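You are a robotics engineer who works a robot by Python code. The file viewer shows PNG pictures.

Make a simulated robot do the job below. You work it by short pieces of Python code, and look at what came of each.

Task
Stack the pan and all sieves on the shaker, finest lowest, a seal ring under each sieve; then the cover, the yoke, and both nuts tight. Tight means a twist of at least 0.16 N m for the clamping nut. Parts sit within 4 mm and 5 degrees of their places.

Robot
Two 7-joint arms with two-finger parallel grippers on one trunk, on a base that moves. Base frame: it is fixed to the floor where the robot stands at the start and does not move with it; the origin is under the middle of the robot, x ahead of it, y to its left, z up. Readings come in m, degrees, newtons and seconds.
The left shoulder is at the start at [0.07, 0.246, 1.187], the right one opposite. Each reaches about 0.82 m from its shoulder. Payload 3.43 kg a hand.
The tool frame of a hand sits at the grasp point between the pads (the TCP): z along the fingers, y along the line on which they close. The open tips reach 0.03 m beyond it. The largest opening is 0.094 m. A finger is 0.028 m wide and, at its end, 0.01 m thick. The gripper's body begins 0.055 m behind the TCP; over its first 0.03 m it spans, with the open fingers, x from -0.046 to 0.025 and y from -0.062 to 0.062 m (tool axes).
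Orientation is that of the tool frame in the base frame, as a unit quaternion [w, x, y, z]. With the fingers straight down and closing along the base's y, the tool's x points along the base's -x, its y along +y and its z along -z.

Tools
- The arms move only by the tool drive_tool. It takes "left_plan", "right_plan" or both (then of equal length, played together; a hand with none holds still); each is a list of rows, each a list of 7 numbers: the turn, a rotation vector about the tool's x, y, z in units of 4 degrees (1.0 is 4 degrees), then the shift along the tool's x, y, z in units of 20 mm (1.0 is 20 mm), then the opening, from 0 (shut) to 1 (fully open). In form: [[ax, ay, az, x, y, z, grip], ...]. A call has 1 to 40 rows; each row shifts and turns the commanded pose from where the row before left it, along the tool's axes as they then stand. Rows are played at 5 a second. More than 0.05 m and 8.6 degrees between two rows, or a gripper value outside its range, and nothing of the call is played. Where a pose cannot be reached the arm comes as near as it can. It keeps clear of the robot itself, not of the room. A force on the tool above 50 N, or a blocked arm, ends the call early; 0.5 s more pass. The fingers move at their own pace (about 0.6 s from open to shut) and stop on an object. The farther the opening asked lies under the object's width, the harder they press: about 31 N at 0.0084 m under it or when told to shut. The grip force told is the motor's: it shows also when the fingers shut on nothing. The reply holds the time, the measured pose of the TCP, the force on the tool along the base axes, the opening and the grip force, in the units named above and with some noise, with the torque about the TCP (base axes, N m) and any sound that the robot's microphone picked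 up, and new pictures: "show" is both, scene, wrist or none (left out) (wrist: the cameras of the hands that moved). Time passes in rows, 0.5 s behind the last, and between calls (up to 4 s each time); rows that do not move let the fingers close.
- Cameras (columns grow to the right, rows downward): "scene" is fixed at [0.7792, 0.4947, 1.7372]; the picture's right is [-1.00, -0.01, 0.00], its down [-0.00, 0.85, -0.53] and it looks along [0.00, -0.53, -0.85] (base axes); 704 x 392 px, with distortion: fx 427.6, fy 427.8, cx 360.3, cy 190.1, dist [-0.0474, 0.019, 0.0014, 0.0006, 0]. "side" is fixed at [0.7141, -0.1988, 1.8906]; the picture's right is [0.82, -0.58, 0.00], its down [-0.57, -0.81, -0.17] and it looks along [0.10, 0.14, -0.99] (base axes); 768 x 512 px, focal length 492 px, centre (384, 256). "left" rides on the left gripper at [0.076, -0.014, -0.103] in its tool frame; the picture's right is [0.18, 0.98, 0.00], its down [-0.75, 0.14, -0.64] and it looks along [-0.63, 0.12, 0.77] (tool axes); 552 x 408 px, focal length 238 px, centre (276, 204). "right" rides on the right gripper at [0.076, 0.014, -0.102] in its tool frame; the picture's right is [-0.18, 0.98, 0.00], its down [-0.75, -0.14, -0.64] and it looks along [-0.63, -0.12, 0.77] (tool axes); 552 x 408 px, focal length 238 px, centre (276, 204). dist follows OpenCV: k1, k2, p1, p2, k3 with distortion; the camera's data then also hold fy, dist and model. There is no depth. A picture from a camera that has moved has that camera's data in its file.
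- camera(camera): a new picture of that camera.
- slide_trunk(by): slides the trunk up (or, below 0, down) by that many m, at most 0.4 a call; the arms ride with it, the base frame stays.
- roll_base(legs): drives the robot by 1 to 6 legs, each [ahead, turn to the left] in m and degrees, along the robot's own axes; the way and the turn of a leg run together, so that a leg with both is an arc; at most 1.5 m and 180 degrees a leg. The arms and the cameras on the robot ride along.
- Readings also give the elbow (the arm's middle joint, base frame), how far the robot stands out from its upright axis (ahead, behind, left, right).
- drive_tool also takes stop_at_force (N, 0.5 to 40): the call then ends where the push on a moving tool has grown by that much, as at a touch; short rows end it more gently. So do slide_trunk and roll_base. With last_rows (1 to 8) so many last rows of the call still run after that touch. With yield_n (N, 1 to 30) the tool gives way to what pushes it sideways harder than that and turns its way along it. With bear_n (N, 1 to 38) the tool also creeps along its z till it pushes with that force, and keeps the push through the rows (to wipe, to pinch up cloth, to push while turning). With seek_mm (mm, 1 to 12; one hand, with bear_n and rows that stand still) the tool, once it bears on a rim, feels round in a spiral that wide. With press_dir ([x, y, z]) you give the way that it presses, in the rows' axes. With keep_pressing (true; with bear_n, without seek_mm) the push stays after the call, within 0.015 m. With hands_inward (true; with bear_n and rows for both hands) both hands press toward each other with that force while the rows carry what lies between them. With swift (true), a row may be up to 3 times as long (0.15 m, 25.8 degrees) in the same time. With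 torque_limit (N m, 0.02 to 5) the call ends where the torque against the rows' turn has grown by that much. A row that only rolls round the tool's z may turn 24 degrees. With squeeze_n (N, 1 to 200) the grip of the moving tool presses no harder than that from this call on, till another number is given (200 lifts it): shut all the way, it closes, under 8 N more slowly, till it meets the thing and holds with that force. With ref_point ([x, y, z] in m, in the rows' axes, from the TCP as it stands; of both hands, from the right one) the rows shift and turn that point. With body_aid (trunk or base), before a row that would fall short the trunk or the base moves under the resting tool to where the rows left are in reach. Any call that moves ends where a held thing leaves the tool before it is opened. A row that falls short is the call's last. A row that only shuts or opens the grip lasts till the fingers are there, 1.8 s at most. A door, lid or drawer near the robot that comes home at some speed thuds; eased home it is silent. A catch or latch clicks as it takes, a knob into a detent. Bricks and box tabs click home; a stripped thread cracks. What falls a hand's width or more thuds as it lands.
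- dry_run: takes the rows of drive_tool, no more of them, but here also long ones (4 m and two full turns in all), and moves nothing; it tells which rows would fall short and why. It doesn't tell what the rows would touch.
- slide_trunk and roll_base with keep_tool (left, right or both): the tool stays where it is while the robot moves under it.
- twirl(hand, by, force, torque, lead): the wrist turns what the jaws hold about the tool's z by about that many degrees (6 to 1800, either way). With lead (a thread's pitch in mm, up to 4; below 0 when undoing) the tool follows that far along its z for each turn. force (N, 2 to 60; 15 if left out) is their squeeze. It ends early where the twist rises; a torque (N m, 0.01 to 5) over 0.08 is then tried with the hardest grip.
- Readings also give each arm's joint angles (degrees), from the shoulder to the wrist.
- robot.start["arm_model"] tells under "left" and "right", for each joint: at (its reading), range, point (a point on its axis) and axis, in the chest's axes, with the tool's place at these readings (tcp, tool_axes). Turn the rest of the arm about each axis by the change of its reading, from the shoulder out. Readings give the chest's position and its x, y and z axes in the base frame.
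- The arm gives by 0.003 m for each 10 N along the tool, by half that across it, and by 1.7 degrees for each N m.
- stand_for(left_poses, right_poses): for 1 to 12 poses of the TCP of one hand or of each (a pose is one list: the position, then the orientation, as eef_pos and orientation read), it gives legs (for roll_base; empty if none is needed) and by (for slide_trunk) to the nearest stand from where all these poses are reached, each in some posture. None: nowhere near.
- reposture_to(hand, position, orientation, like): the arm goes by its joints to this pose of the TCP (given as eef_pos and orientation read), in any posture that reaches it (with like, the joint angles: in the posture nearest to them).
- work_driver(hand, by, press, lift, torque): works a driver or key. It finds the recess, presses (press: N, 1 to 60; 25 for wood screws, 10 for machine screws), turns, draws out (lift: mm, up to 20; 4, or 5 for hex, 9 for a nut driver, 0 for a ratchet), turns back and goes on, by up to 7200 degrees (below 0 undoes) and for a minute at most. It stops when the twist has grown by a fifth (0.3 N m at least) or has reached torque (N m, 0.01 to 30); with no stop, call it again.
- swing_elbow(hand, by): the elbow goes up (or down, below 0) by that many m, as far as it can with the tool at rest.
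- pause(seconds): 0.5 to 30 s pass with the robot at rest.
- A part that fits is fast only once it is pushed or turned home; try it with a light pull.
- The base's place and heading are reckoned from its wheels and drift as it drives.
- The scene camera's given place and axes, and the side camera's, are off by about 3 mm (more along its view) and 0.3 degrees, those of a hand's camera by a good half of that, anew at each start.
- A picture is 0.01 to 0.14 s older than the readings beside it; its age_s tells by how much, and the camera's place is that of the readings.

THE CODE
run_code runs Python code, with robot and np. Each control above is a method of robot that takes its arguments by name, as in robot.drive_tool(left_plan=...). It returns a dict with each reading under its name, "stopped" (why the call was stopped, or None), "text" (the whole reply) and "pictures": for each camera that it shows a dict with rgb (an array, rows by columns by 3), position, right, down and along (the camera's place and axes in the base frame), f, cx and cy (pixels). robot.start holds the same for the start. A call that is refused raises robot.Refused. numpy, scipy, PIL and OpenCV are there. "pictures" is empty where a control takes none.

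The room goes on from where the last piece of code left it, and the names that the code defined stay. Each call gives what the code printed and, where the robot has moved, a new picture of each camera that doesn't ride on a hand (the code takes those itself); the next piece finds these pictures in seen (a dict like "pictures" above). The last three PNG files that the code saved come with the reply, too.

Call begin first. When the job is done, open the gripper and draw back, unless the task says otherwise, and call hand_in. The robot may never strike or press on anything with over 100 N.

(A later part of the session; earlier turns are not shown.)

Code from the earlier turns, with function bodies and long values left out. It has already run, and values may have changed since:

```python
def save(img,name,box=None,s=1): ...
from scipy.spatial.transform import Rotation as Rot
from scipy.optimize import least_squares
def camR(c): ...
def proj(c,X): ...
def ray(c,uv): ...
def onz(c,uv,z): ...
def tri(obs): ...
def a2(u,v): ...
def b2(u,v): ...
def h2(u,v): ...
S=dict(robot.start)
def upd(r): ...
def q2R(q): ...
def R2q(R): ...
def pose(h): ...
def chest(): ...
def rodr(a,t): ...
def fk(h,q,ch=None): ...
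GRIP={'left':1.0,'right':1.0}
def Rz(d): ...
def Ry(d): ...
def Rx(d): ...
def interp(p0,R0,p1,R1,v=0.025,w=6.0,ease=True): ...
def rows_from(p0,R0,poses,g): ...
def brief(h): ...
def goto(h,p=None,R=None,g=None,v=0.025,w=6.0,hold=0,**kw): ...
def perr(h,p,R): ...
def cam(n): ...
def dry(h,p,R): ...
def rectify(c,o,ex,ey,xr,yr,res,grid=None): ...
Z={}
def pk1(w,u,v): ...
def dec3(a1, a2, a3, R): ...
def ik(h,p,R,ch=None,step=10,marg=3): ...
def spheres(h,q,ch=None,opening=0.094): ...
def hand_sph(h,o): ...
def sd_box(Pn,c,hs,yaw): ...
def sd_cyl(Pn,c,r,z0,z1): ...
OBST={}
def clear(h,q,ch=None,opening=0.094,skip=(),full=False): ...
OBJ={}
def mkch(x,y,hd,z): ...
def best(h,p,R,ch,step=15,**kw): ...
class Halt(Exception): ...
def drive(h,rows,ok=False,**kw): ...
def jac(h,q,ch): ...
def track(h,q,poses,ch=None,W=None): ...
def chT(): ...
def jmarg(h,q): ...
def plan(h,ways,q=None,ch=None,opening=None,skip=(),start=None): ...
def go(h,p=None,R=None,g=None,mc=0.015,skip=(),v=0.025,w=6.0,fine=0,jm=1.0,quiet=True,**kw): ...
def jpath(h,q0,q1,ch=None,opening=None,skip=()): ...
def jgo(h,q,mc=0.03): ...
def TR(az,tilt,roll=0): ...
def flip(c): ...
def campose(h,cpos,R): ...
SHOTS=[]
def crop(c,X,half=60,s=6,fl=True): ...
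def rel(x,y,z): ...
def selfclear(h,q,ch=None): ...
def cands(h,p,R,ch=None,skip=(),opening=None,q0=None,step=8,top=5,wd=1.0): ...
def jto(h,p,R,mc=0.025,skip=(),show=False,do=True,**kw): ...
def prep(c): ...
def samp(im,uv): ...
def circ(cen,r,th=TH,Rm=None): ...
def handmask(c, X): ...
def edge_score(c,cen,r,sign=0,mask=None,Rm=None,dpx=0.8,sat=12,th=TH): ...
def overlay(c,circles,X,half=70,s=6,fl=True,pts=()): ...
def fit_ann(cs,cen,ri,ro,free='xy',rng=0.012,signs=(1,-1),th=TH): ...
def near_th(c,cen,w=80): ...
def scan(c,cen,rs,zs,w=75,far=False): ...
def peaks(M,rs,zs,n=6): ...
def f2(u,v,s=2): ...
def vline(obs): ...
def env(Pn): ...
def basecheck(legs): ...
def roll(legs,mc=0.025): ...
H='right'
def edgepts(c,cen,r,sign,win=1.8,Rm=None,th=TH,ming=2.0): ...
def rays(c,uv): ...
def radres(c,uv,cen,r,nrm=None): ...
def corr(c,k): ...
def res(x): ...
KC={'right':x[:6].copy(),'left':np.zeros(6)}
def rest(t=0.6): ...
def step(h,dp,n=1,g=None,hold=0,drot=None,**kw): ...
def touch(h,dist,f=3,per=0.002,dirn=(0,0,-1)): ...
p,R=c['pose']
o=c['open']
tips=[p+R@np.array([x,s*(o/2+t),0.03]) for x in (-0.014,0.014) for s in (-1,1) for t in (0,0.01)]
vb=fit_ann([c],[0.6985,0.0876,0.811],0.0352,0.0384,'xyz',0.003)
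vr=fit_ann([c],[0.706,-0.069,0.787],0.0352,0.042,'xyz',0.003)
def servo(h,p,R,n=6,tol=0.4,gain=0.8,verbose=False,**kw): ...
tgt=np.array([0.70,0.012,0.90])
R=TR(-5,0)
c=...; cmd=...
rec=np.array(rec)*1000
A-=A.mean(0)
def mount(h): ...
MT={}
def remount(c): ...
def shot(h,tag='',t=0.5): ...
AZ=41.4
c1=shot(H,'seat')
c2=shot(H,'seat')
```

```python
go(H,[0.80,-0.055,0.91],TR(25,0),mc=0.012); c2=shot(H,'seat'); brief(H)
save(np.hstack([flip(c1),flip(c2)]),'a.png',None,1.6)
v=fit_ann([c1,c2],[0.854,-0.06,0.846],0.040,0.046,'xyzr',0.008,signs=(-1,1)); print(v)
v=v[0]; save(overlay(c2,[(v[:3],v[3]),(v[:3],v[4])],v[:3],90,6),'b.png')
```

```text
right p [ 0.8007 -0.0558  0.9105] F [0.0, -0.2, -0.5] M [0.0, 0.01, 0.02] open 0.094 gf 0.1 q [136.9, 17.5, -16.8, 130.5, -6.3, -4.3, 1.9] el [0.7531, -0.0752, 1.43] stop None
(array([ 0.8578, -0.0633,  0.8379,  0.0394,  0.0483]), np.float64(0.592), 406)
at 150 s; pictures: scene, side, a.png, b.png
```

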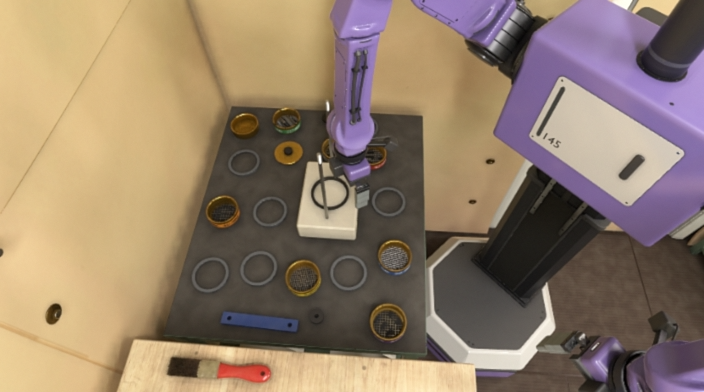

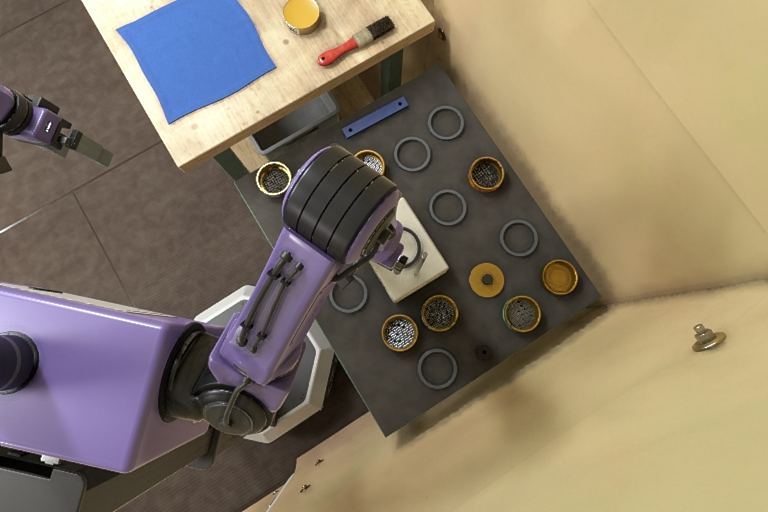

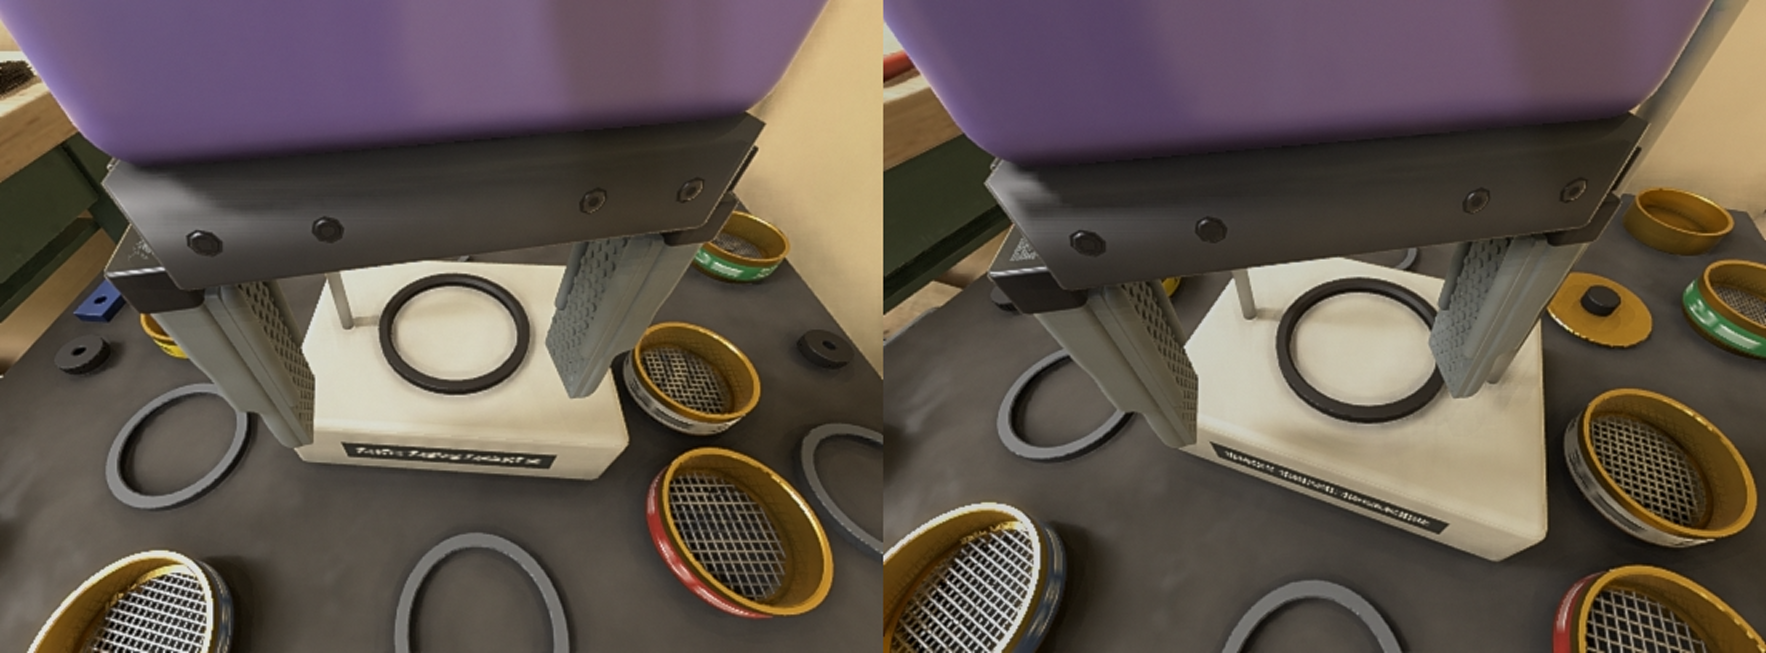

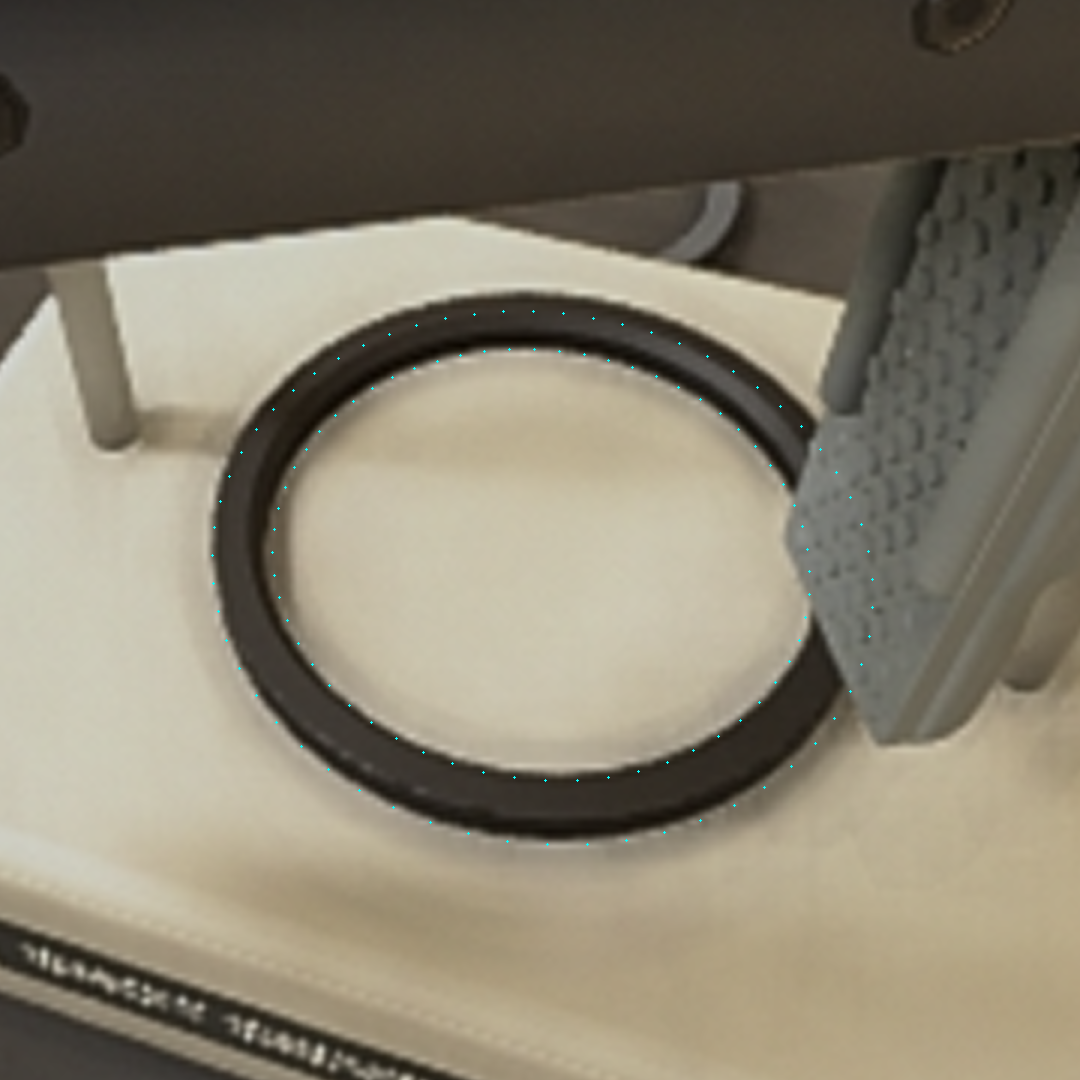

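```python
def fit_seat(cs,cen,z0=0.839,fixed=None):
    x=np.r_[cen[:2],0.046,0.006,0.040,0.042]
    for it in range(4):
        E=[]
        for c in cs:
            tn=near_th(c,np.r_[x[:2],0],75); tf=tn+np.pi
            E.append((c,edgepts(c,np.r_[x[:2],z0],x[2],1,3,th=tn),edgepts(c,np.r_[x[:2],z0+x[3]],x[2],1,3,th=tf),edgepts(c,np.r_[x[:2],z0],x[4],-1,3,th=tf),edgepts(c,np.r_[x[:2],z0+x[3]],x[5],-1,3,th=tn)))
        def res(x):
            o=[]
            for c,a,b,d,e in E: o+=[radres(c,a,np.r_[x[:2],z0],x[2]),radres(c,b,np.r_[x[:2],z0+x[3]],x[2]),radres(c,d,np.r_[x[:2],z0],x[4]),radres(c,e,np.r_[x[:2],z0+x[3]],x[5])]
            return np.concatenate(o)*1000
        o=least_squares(res,x,loss='soft_l1',f_scale=0.3,x_scale=0.001); x=o.x
    return x,np.median(np.abs(o.fun)),len(o.fun)
for cs in ([c1],[c2],[c1,c2]): print(fit_seat(cs,np.array([0.855,-0.063])))
def cropuv(c,X,half,s,u,v):  # pixel in a flipped crop -> picture pixel
    u0,v0=proj(c,X)[0]; W=2*half*s; return ((W-1-u)/s-half+u0,(W-1-v)/s-half+v0)
print(onz(c2,cropuv(c2,v[:3],90,6,116,437),0.839),onz(c2,cropuv(c2,v[:3],90,6,1022,675),0.839))
```

```text
(array([ 0.8545, -0.0634,  0.0467,  0.0053,  0.0394,  0.0402]), np.float64(0.12941919341159097), 213)
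(array([ 0.8566, -0.0631,  0.0471,  0.0054,  0.0397,  0.0405]), np.float64(0.13117508058040073), 211)
(array([ 0.8562, -0.0631,  0.0472,  0.0051,  0.0393,  0.0405]), np.float64(0.6269997474428953), 422)
[0.8599 0.0043 0.839 ] [ 0.8507 -0.1317  0.839 ]
at 150 s; pictures: none, as the robot has not moved
```

```python
OFF=np.array([0.001,0.007,0.0]); SEAT=np.array([0.8555,-0.0633])
def path(h,ways,mc=0.015,skip=(),do=True,jm=2,**kw):
    pl=plan(h,ways,skip=skip); print('path',pl['cl'],'jm %.0f'%pl['jm'],'err %.4f'%pl['err'],np.round(pl['q']))
    if not do: return pl
    if pl['cl'][0]<mc or pl['err']>0.003 or pl['jm']<jm: raise Halt('path refused')
    for p,R in ways: go(h,p,R,mc=mc-0.003,skip=skip,jm=0.5,**kw)
def trunk(z,keep=None):
    kw={} if keep is None else dict(keep_tool=keep)
    r=upd(robot.slide_trunk(by=float(z-S['chest position'][2]),**kw))
    if r['stopped']: raise Halt(r['stopped'])
path(H,[([0.76,-0.06,0.90],TR(10,0)),([0.755,-0.20,0.89],TR(0,0)),([0.80,-0.27,0.89],TR(-10,0)),([0.95,-0.29,0.885],TR(-15,0))]); brief(H)
```

```text
path (0.0207, 'tip', 'shaker') jm 5 err 0.0000 [144.  54. -42.  93.  -5. -30.  13.]
right p [ 0.9483 -0.2893  0.885 ] F [-0.7, 0.5, -0.5] M [-0.04, 0.02, 0.0] open 0.094 gf 0.1 q [143.4, 53.6, -41.7, 93.2, -4.1, -30.3, 12.6] el [0.7834, -0.2513, 1.3637] stop None
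at 158 s; pictures: scene, side
```

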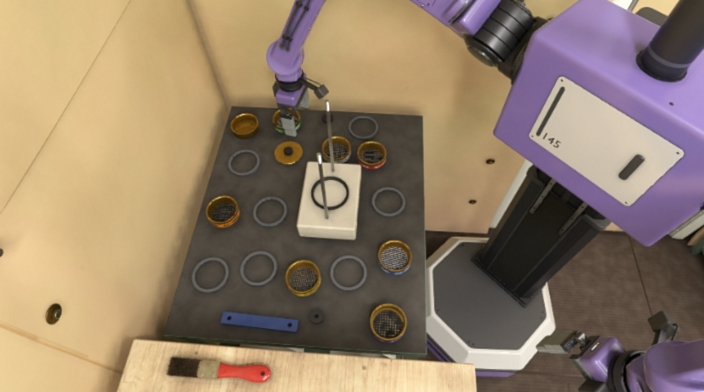

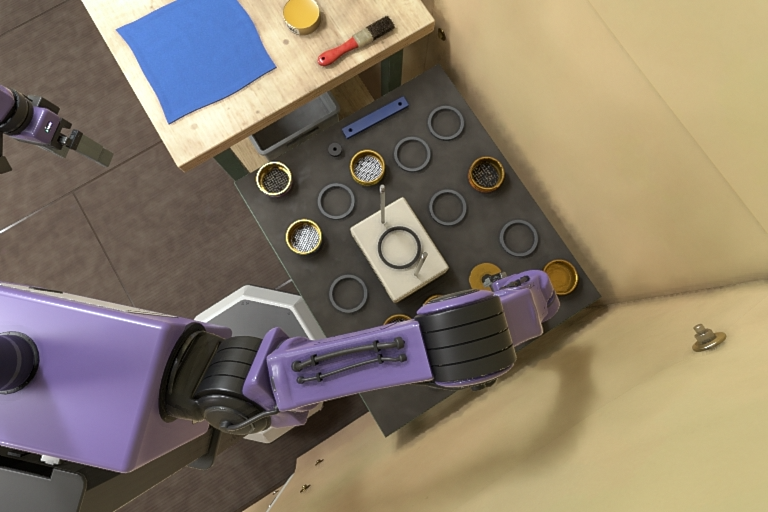

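```python
def chz(z): c=chest(); return np.r_[c[0][:2],z],c[1]
def trunk_checked(z,mc=0.02):
    z0=S['chest position'][2]; w=min(clear(h,S[h+'_joint angles'],(np.r_[chest()[0][:2],zz]+OFF,chest()[1]),S[h+'_opening']) for h in Z for zz in np.linspace(z0,z,6)); print('trunk',w)
    if w[0]<mc: raise Halt('trunk')
    trunk(z)
path(H,[([1.02,-0.295,0.885],TR(-10,0)),([1.02,-0.295,0.995],TR(-10,0))])
trunk_checked(1.14); brief(H); brief('left')
pl=path(H,[([1.11,-0.316,0.865],TR(-10,0)),([1.11,-0.316,0.82],TR(-10,0))],do=False,skip=(('tip','*'),('fing','pan')))
print(clear(H,pl['q'],chT(),full=True)[:6])
```

```text
path (0.0412, 'tip', 'green') jm 17 err 0.0000 [153.  48. -44.  82.   1. -53.  15.]
trunk (0.0442, 'tip', 'green')
right p [ 1.0192 -0.2946  0.8861] F [-0.6, 0.3, 0.3] M [0.0, 0.01, -0.04] open 0.094 gf 0.1 q [153.4, 48.7, -43.3, 82.1, -0.9, -53.2, 16.4] el [0.7632, -0.2519, 1.2921] stop None
left p [0.4623 0.3856 0.9608] F [0.1, 0.8, 0.5] M [0.01, 0.01, -0.02] open 0.0939 gf 0.0 q [162.6, 20.3, 6.4, 131.7, -0.5, -40.3, 15.8] el [0.2146, 0.365, 1.396] stop None
path (0.029, 'fing', 'table') jm 19 err 0.0000 [103.  61.  -3.  35.  10. -72.  16.]
[(0.0062, 'tip', 'pan'), (0.01, 'tip', 'table'), (0.041, 'wrist', 'wallF'), (0.0509, 'upper', 'rodR'), (0.0555, 'fing', 'green'), (0.0568, 'fing', 'wallR')]
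at 164 s; pictures: scene, side
```

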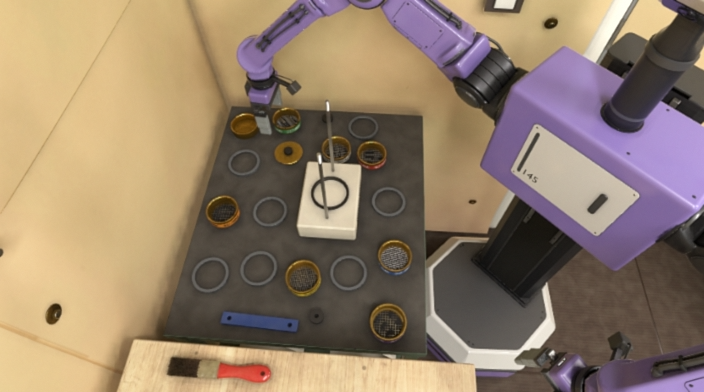

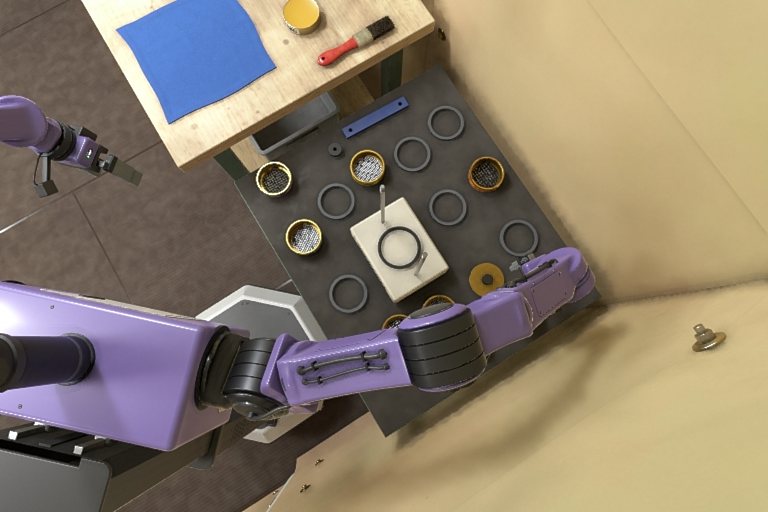

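```python
go(H,[1.09,-0.313,0.865],TR(-10,0),v=0.015); c=shot(H,'pan'); brief(H)
v=fit_ann([c],[1.11,-0.316,0.807],0.0352,0.0384,'xyz',0.009); print(v)
v=v[0]; save(flip(c),'a.png',None,2); save(overlay(c,[(v[:3],v[3]),(v[:3],v[4])],v[:3],80,6),'b.png')
save(crop(SHOTS[6],OBJ['green']-[0,0,0.012],30,14),'c.png')
```

```text
right p [ 1.0908 -0.3145  0.8646] F [0.4, -0.1, 0.5] M [0.02, 0.0, 0.01] open 0.094 gf 0.1 q [130.1, 59.4, -22.4, 52.8, 3.1, -67.8, 18.8] el [0.7951, -0.2507, 1.2114] stop None
(array([ 1.1115, -0.3207,  0.8023,  0.0352,  0.0384]), np.float64(0.606), 240)
at 166 s; pictures: scene, side, a.png, b.png, c.png
```

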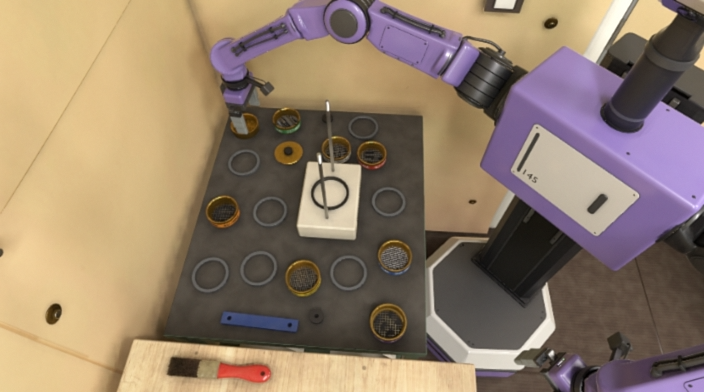

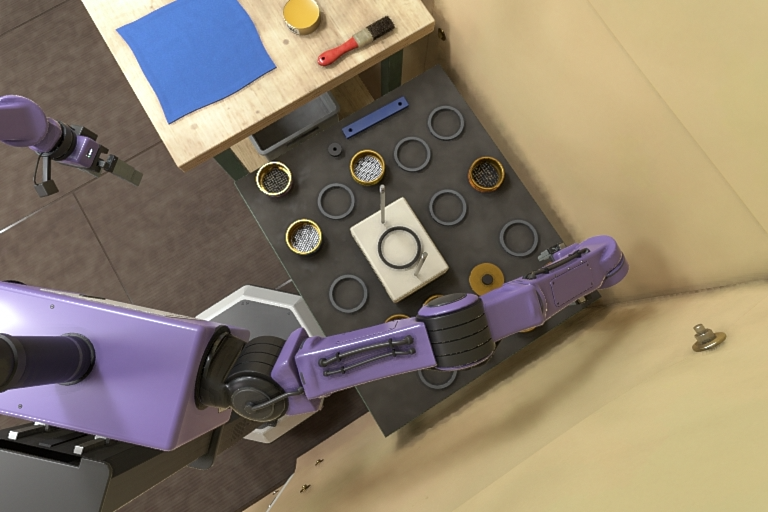

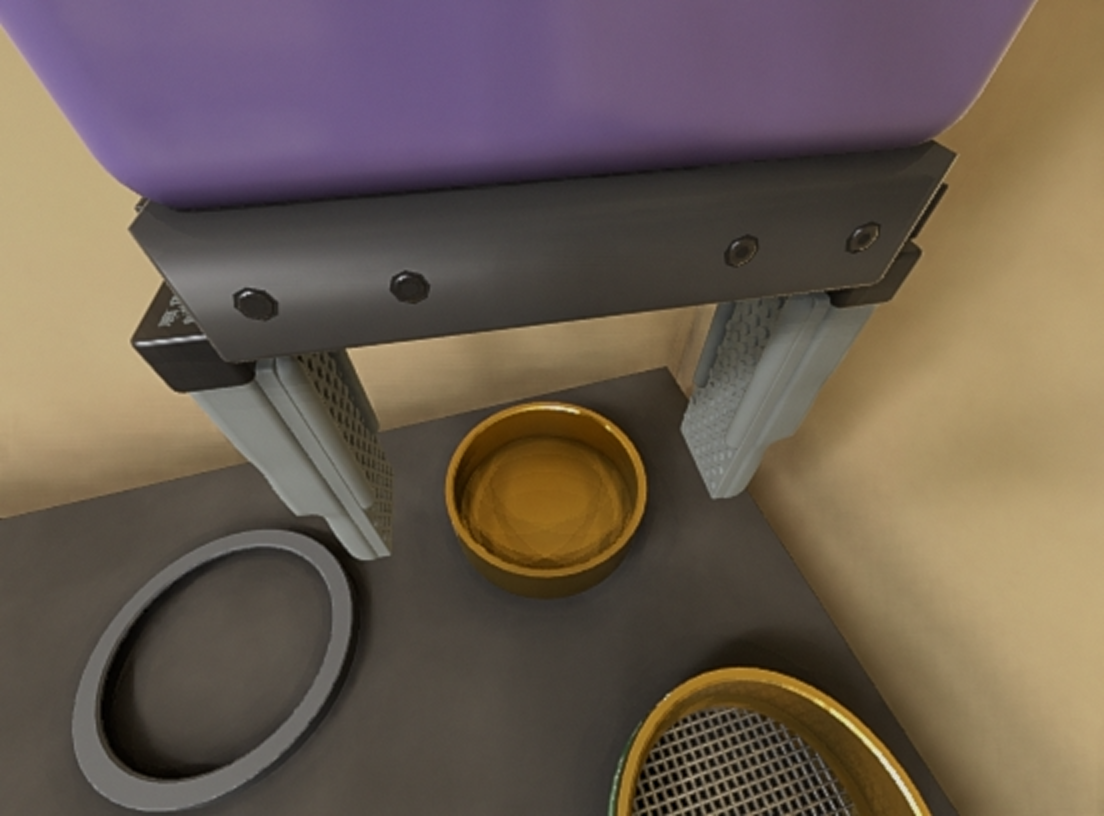

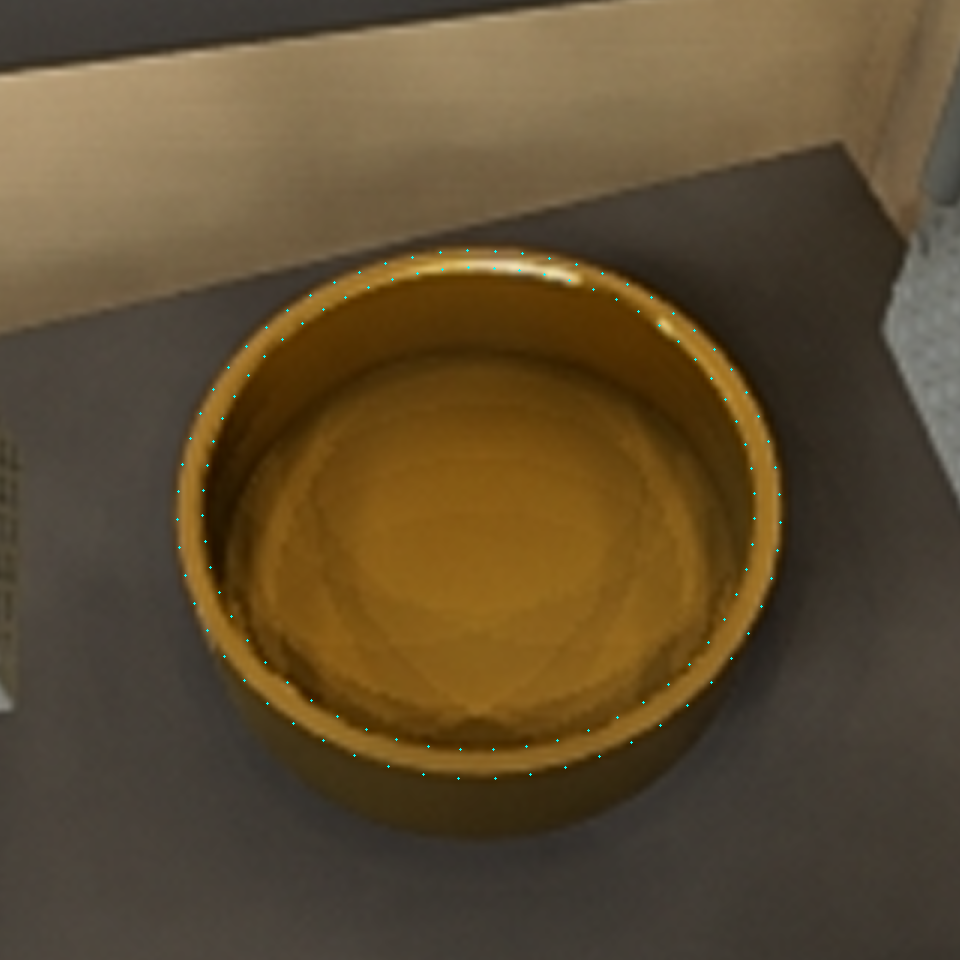

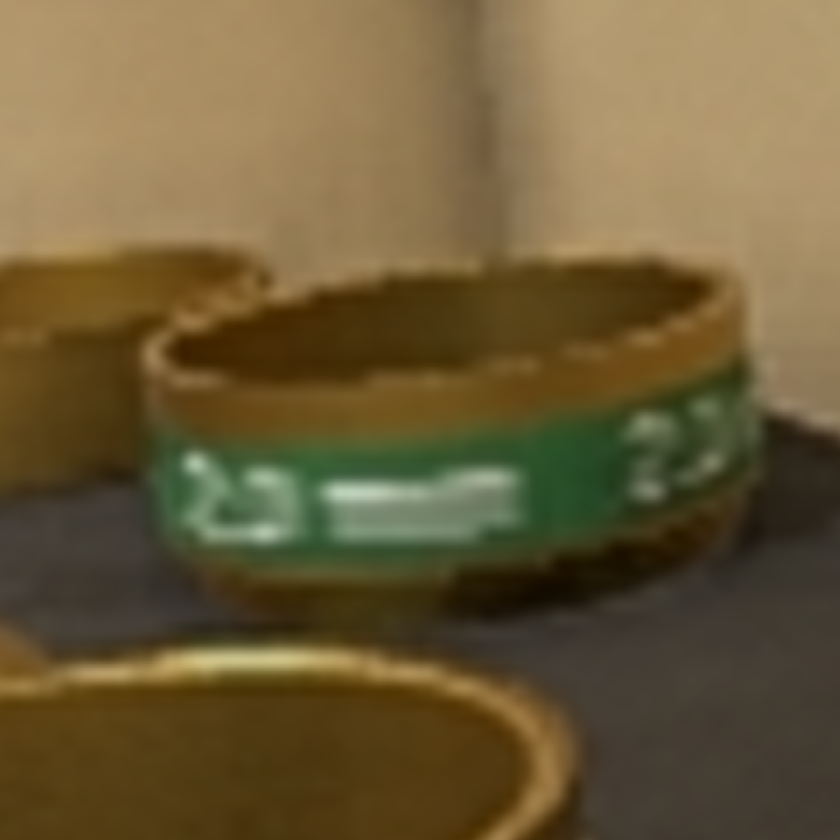

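```python
SV=(0.0352,0.0384); RG=(0.0352,0.0421)
def locate(h,guess,rr,rng=0.006,tag='',free='xyz',**kw):
    c=shot(h,tag); v,s,n=fit_ann([c],guess,rr[0],rr[1],free,rng,**kw); d=v[:3]-c['pose'][0]
    print(' locate',tag,v[:3],'rel',np.round(d*1000,1),'score',s,n); return v[:3],d,s,c
def smove(h,dp,v=0.01,**kw):
    n=max(1,int(np.ceil(np.linalg.norm(dp)/v))); return step(h,dp,n,**kw)
def grip(h,g,n=3,**kw):
    GRIP[h]=g; return drive(h,[[0,0,0,0,0,0,g]]*n,**kw)
def center_over(h,guess,rr,above=0.012,tag=''):
    X=np.array(guess,float)
    for i in range(4):
        X,d,s,c=locate(h,X,rr,0.0075 if i==0 else 0.003,tag)
        if s<0.35: save(overlay(c,[(X,rr[0]),(X,rr[1])],X,80,6),'a.png'); raise Halt('poor fit')
        mv=d+[0,0,0.03+above]
        if i>0 and np.abs(mv[:2]).max()<0.0008 and abs(mv[2])<0.003: break
        smove(h,mv)
    return X,d,c
X,d,c=center_over(H,v[:3],SV,tag='pan'); print(clear(H,S[H+'_joint angles'],chT(),full=True)[:4])
smove(H,d+[0,0,0.03-0.014],v=0.005,stop_at_force=5); brief(H)
X,d,s,c=locate(H,X,SV,0.002,'pan'); save(flip(c),'a.png',None,2)
```

```text
locate pan [ 1.1115 -0.3208  0.8024] rel [ 20.7  -6.4 -62.3] score 0.615 240
 locate pan [ 1.1123 -0.3209  0.803 ] rel [  1.5  -0.3 -42.4] score 0.574 240
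 locate pan [ 1.1108 -0.3205  0.8019] rel [ -0.1  -0.3 -42. ] score 0.574 240
[(0.0057, 'tip', 'pan'), (0.0343, 'tip', 'table'), (0.0384, 'wrist', 'wallF'), (0.053, 'fing', 'wallR')]
right p [ 1.1127 -0.3206  0.8192] F [0.2, 0.8, 0.3] M [0.0, 0.03, -0.03] open 0.094 gf 0.1 q [98.4, 60.8, -1.2, 31.0, 13.8, -74.5, 16.4] el [0.8114, -0.2348, 1.1341] stop None
 locate pan [ 1.112  -0.3201  0.8026] rel [ -1.    0.2 -16.8] score 0.554 240
at 172 s; pictures: scene, side, a.png
```

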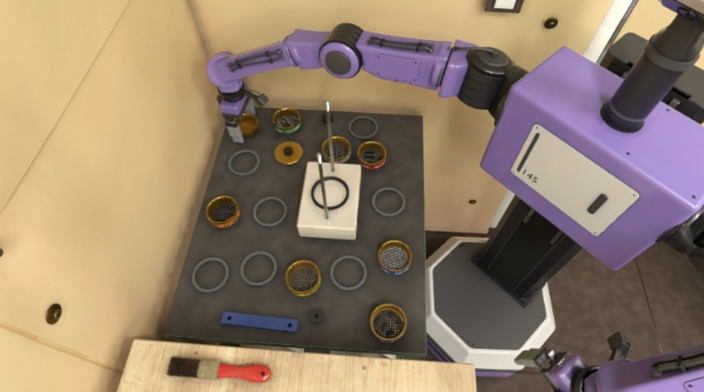

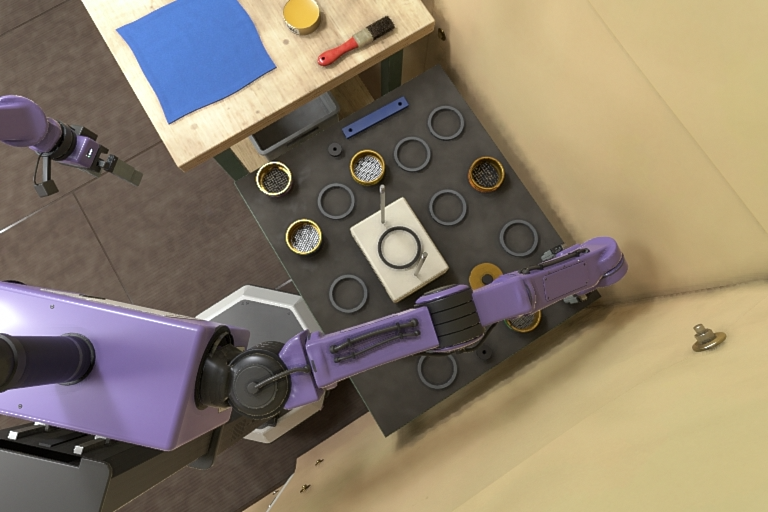

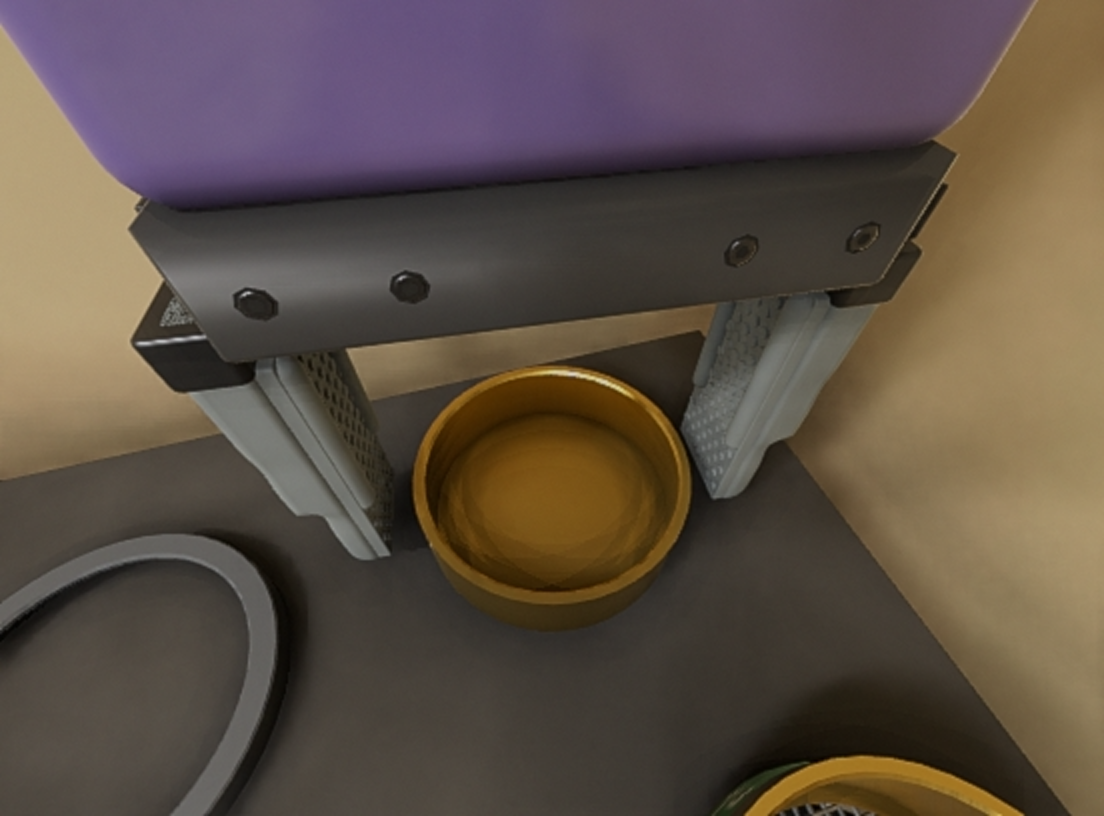

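```python
def fit5(c,cen,rr,signs=(1,-1),n0=None):
    x=np.r_[cen,0,0] if n0 is None else np.r_[cen,n0]
    for it in range(4):
        Rm=Rot.from_rotvec([x[3],x[4],0]).as_matrix()
        a=edgepts(c,x[:3],rr[0],signs[0],1.6,Rm); b=edgepts(c,x[:3],rr[1],signs[1],1.6,Rm)
        def res(x):
            n=Rot.from_rotvec([x[3],x[4],0]).as_matrix()[:,2]; return np.r_[radres(c,a,x[:3],rr[0],n),radres(c,b,x[:3],rr[1],n)]*1000
        o=least_squares(res,x,loss='soft_l1',f_scale=0.2,x_scale=[.001,.001,.001,.02,.02]); x=o.x
    return x,np.median(np.abs(o.fun)),len(o.fun)
HELD={}
def inhand(h,rr,z=0.016,c=None):
    c=shot(h,'inhand') if c is None else c; p,R=c['pose']
    v,s,n=fit_ann([c],p+R@[0,0,z],rr[0],rr[1],'xyz',0.003); x,m,n=fit5(c,v[:3],rr)
    print(' inhand tool',np.round((v[:3]-p)@R*1000,1),'score',s,'| 5dof',np.round((x[:3]-p)@R*1000,1),'tilt',np.round(np.degrees(x[3:]),1),'res %.2f'%m,n,'open',S[h+'_opening'])
    HELD['t']=(v[:3]-p)@R; HELD['tilt']=np.degrees(x[3:]); return c,v[:3]
grip(H,0.0,6,squeeze_n=20); brief(H)
smove(H,[0,0,0.02],v=0.005); smove(H,[-0.01,0.003,0.045],v=0.012); brief(H)
c,v=inhand(H,SV); save(overlay(c,[(v,SV[0]),(v,SV[1])],v,100,5),'a.png')
```

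```text
right p [ 1.1127 -0.3205  0.8191] F [-0.5, 0.1, 1.1] M [-0.06, -0.03, -0.02] open 0.0754 gf 18.6 q [98.1, 60.8, -0.9, 30.8, 14.0, -74.7, 16.3] el [0.8114, -0.2348, 1.1341] stop None
right p [ 1.1036 -0.3169  0.8832] F [-0.2, -0.1, -0.5] M [-0.01, 0.02, 0.03] open 0.0754 gf 18.8 q [127.4, 60.2, -18.7, 46.6, 4.6, -73.8, 20.1] el [0.7991, -0.253, 1.2001] stop None
 inhand tool [ 1.1  0.4 17.3] score 0.349 | 5dof [ 1.4  0.5 16.4] tilt [0.3 0.8] res 0.13 164 open 0.0754
at 177 s; pictures: scene, side, a.png
```

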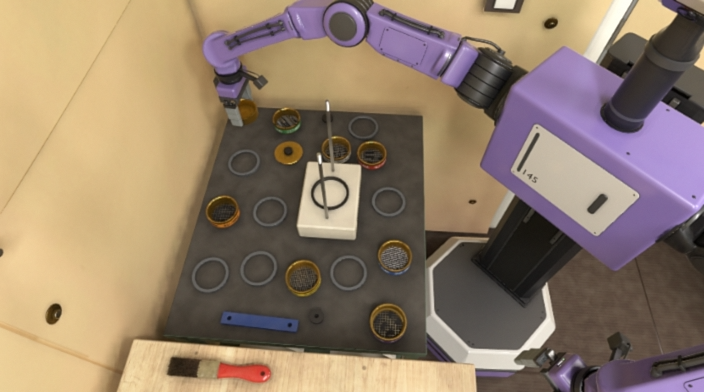

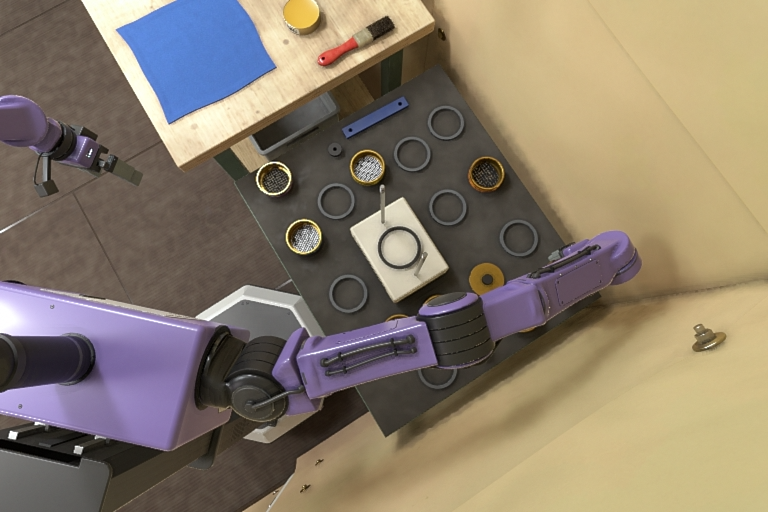

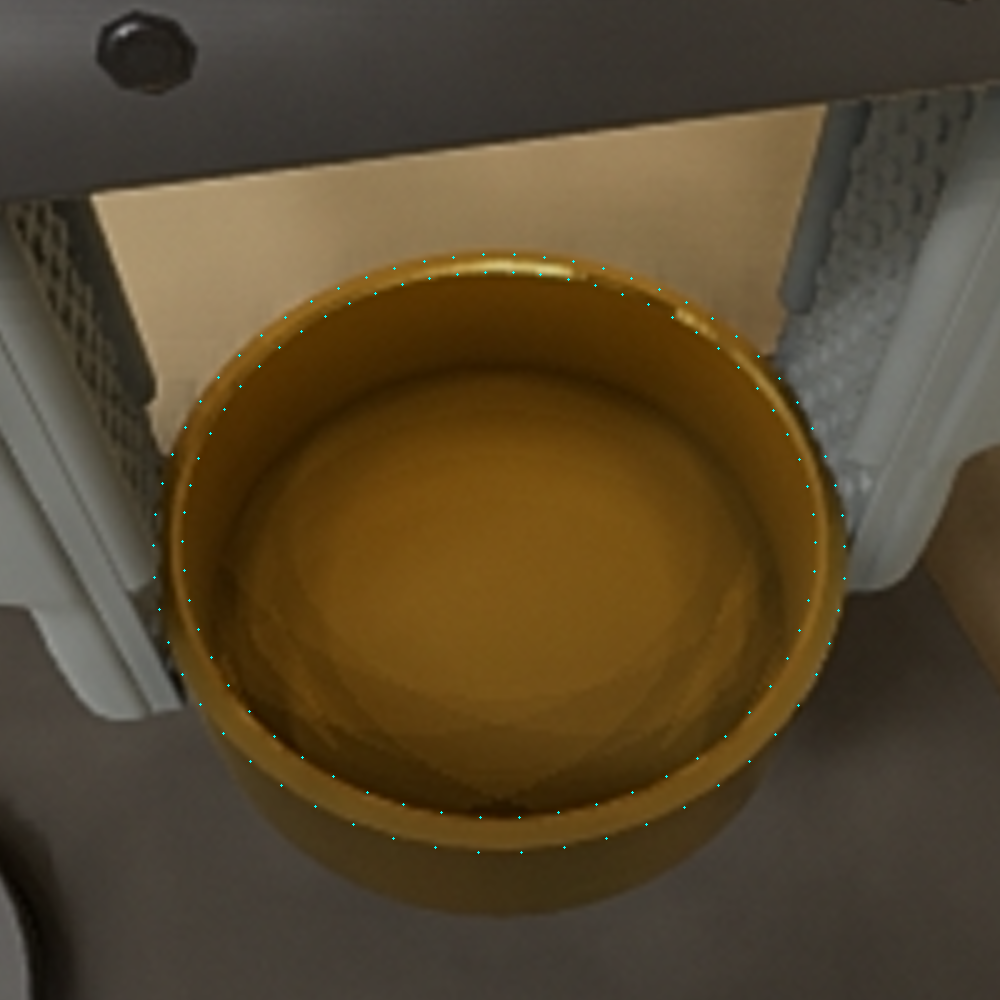

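```python
_hs=hand_sph
def hand_sph(h,o):
    L=_hs(h,o)
    if HELD.get('h')==h:
        t=HELD['t']; r=HELD['r']; hh=HELD['ht']; rs=min(hh/2,0.012)
        for z in {rs,hh-rs}:
            for a in np.linspace(0,2*np.pi,16,endpoint=False): L.append((t+[(r-rs)*np.cos(a),(r-rs)*np.sin(a),z],rs,'held'))
    return L
_hm=handmask
def handmask(c,X):
    ok=_hm(c,X)
    if c.get('held') is not None:
        p,R=c['pose']; t,r,hh,rin=c['held']; a=(np.array(c['position'])-p)@R-t; b=(X-p)@R-t; d=b-a
        for z in np.linspace(0,hh,5):
            s=(z-a[2])/d[:,2]; q=np.linalg.norm(a[:2]+d[:,:2]*s[:,None],axis=1); ok&=~((s<1)&(q<r+0.001)&(q>rin-0.001))
    return ok
def hold(h,r,ht,rin=0): HELD.update(h=h,r=r,ht=ht,rin=rin)
def tshot(h,tag=''):
    c=shot(h,tag)
    if HELD.get('h')==h: c['held']=(HELD['t'].copy(),HELD['r'],HELD['ht'],HELD['rin'])
    return c
hold(H,0.0385,0.024); del OBST['pan']
path(H,[([1.02,-0.295,0.895],TR(-10,0))],v=0.02)
trunk_checked(1.25)
path(H,[([0.98,-0.29,0.92],TR(-10,0)),([0.79,-0.25,0.92],TR(0,0)),([0.765,-0.16,0.92],TR(15,0)),([0.77,-0.065,0.925],TR(AZ,0))],v=0.02); brief(H)
pl=path(H,[(np.r_[SEAT,0.925],TR(AZ,0)),(np.r_[SEAT,0.885],TR(AZ,0))],do=False,skip=(('held','shaker'),)); print(clear(H,pl['q'],chT(),S[H+'_opening'],full=True)[:6])
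```

```text
path (0.0352, 'held', 'green') jm 14 err 0.0000 [156.  49. -44.  82.  -3. -55.  18.]
trunk (0.04, 'held', 'green')
path (0.0258, 'wrist', 'rodR') jm 3 err 0.0000 [141.  15. -18. 138. -22.  -1.  -0.]
right p [ 0.7709 -0.0637  0.9263] F [0.1, -0.3, -0.9] M [-0.02, 0.02, -0.03] open 0.0754 gf 18.4 q [141.5, 15.7, -17.9, 137.7, -18.8, -1.4, -2.6] el [0.7376, -0.0795, 1.447] stop None
path (0.0085, 'wrist', 'rodL') jm 8 err 0.0000 [131.  26. -16. 118. -19. -11.  -4.]
[(0.0027, 'held', 'shaker'), (0.0085, 'wrist', 'rodL'), (0.0092, 'wrist', 'rodR'), (0.0637, 'held', 'table'), (0.0942, 'held', 'white'), (0.1098, 'held', 'red')]
at 190 s; pictures: scene, side
```

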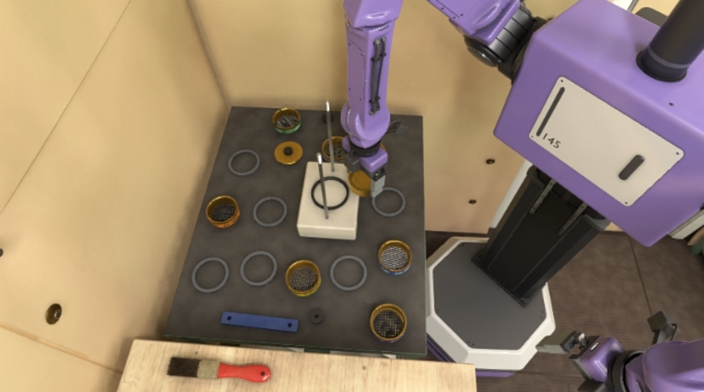

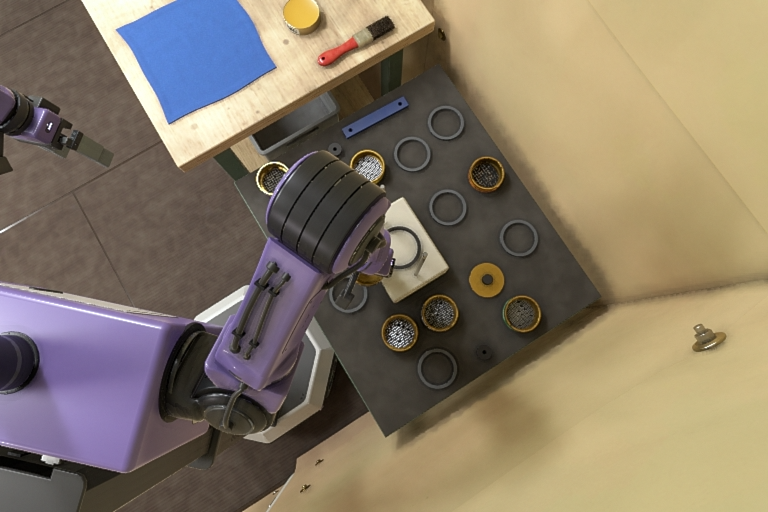

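```python
R=TR(AZ,0); tp=np.r_[SEAT,0]-R@HELD['t']; tp[2]=0.935
go(H,tp,R,mc=0.008,v=0.005,stop_at_force=5); brief(H)
c=tshot(H,'seat'); x,m,n=fit_seat([c],SEAT); print(x,m,n); inhand(H,SV,c=dict(c,held=None))
save(overlay(c,[(np.r_[x[:2],0.839],x[2]),(np.r_[x[:2],0.844],x[5])],np.r_[x[:2],0.86],100,5),'a.png')
s=cam('scene'); save(s['rgb'],'b.png',(270,60,400,240),6)
```

```text
right p [ 0.8555 -0.0637  0.935 ] F [0.0, -0.2, -0.3] M [0.01, 0.02, 0.02] open 0.0754 gf 18.6 q [142.6, 24.3, -19.3, 122.8, -20.8, -17.5, -0.3] el [0.7546, -0.1234, 1.4441] stop None
[ 0.8552 -0.0621  0.0478  0.0014  0.0468  0.0404] 0.08138503542348338 116
 inhand tool [ 1.5  0.6 15.9] score 0.448 | 5dof [ 1.4  0.5 16.3] tilt [ 0.6 -0.2] res 0.22 164 open 0.0754
at 195 s; pictures: scene, side, a.png, b.png
```

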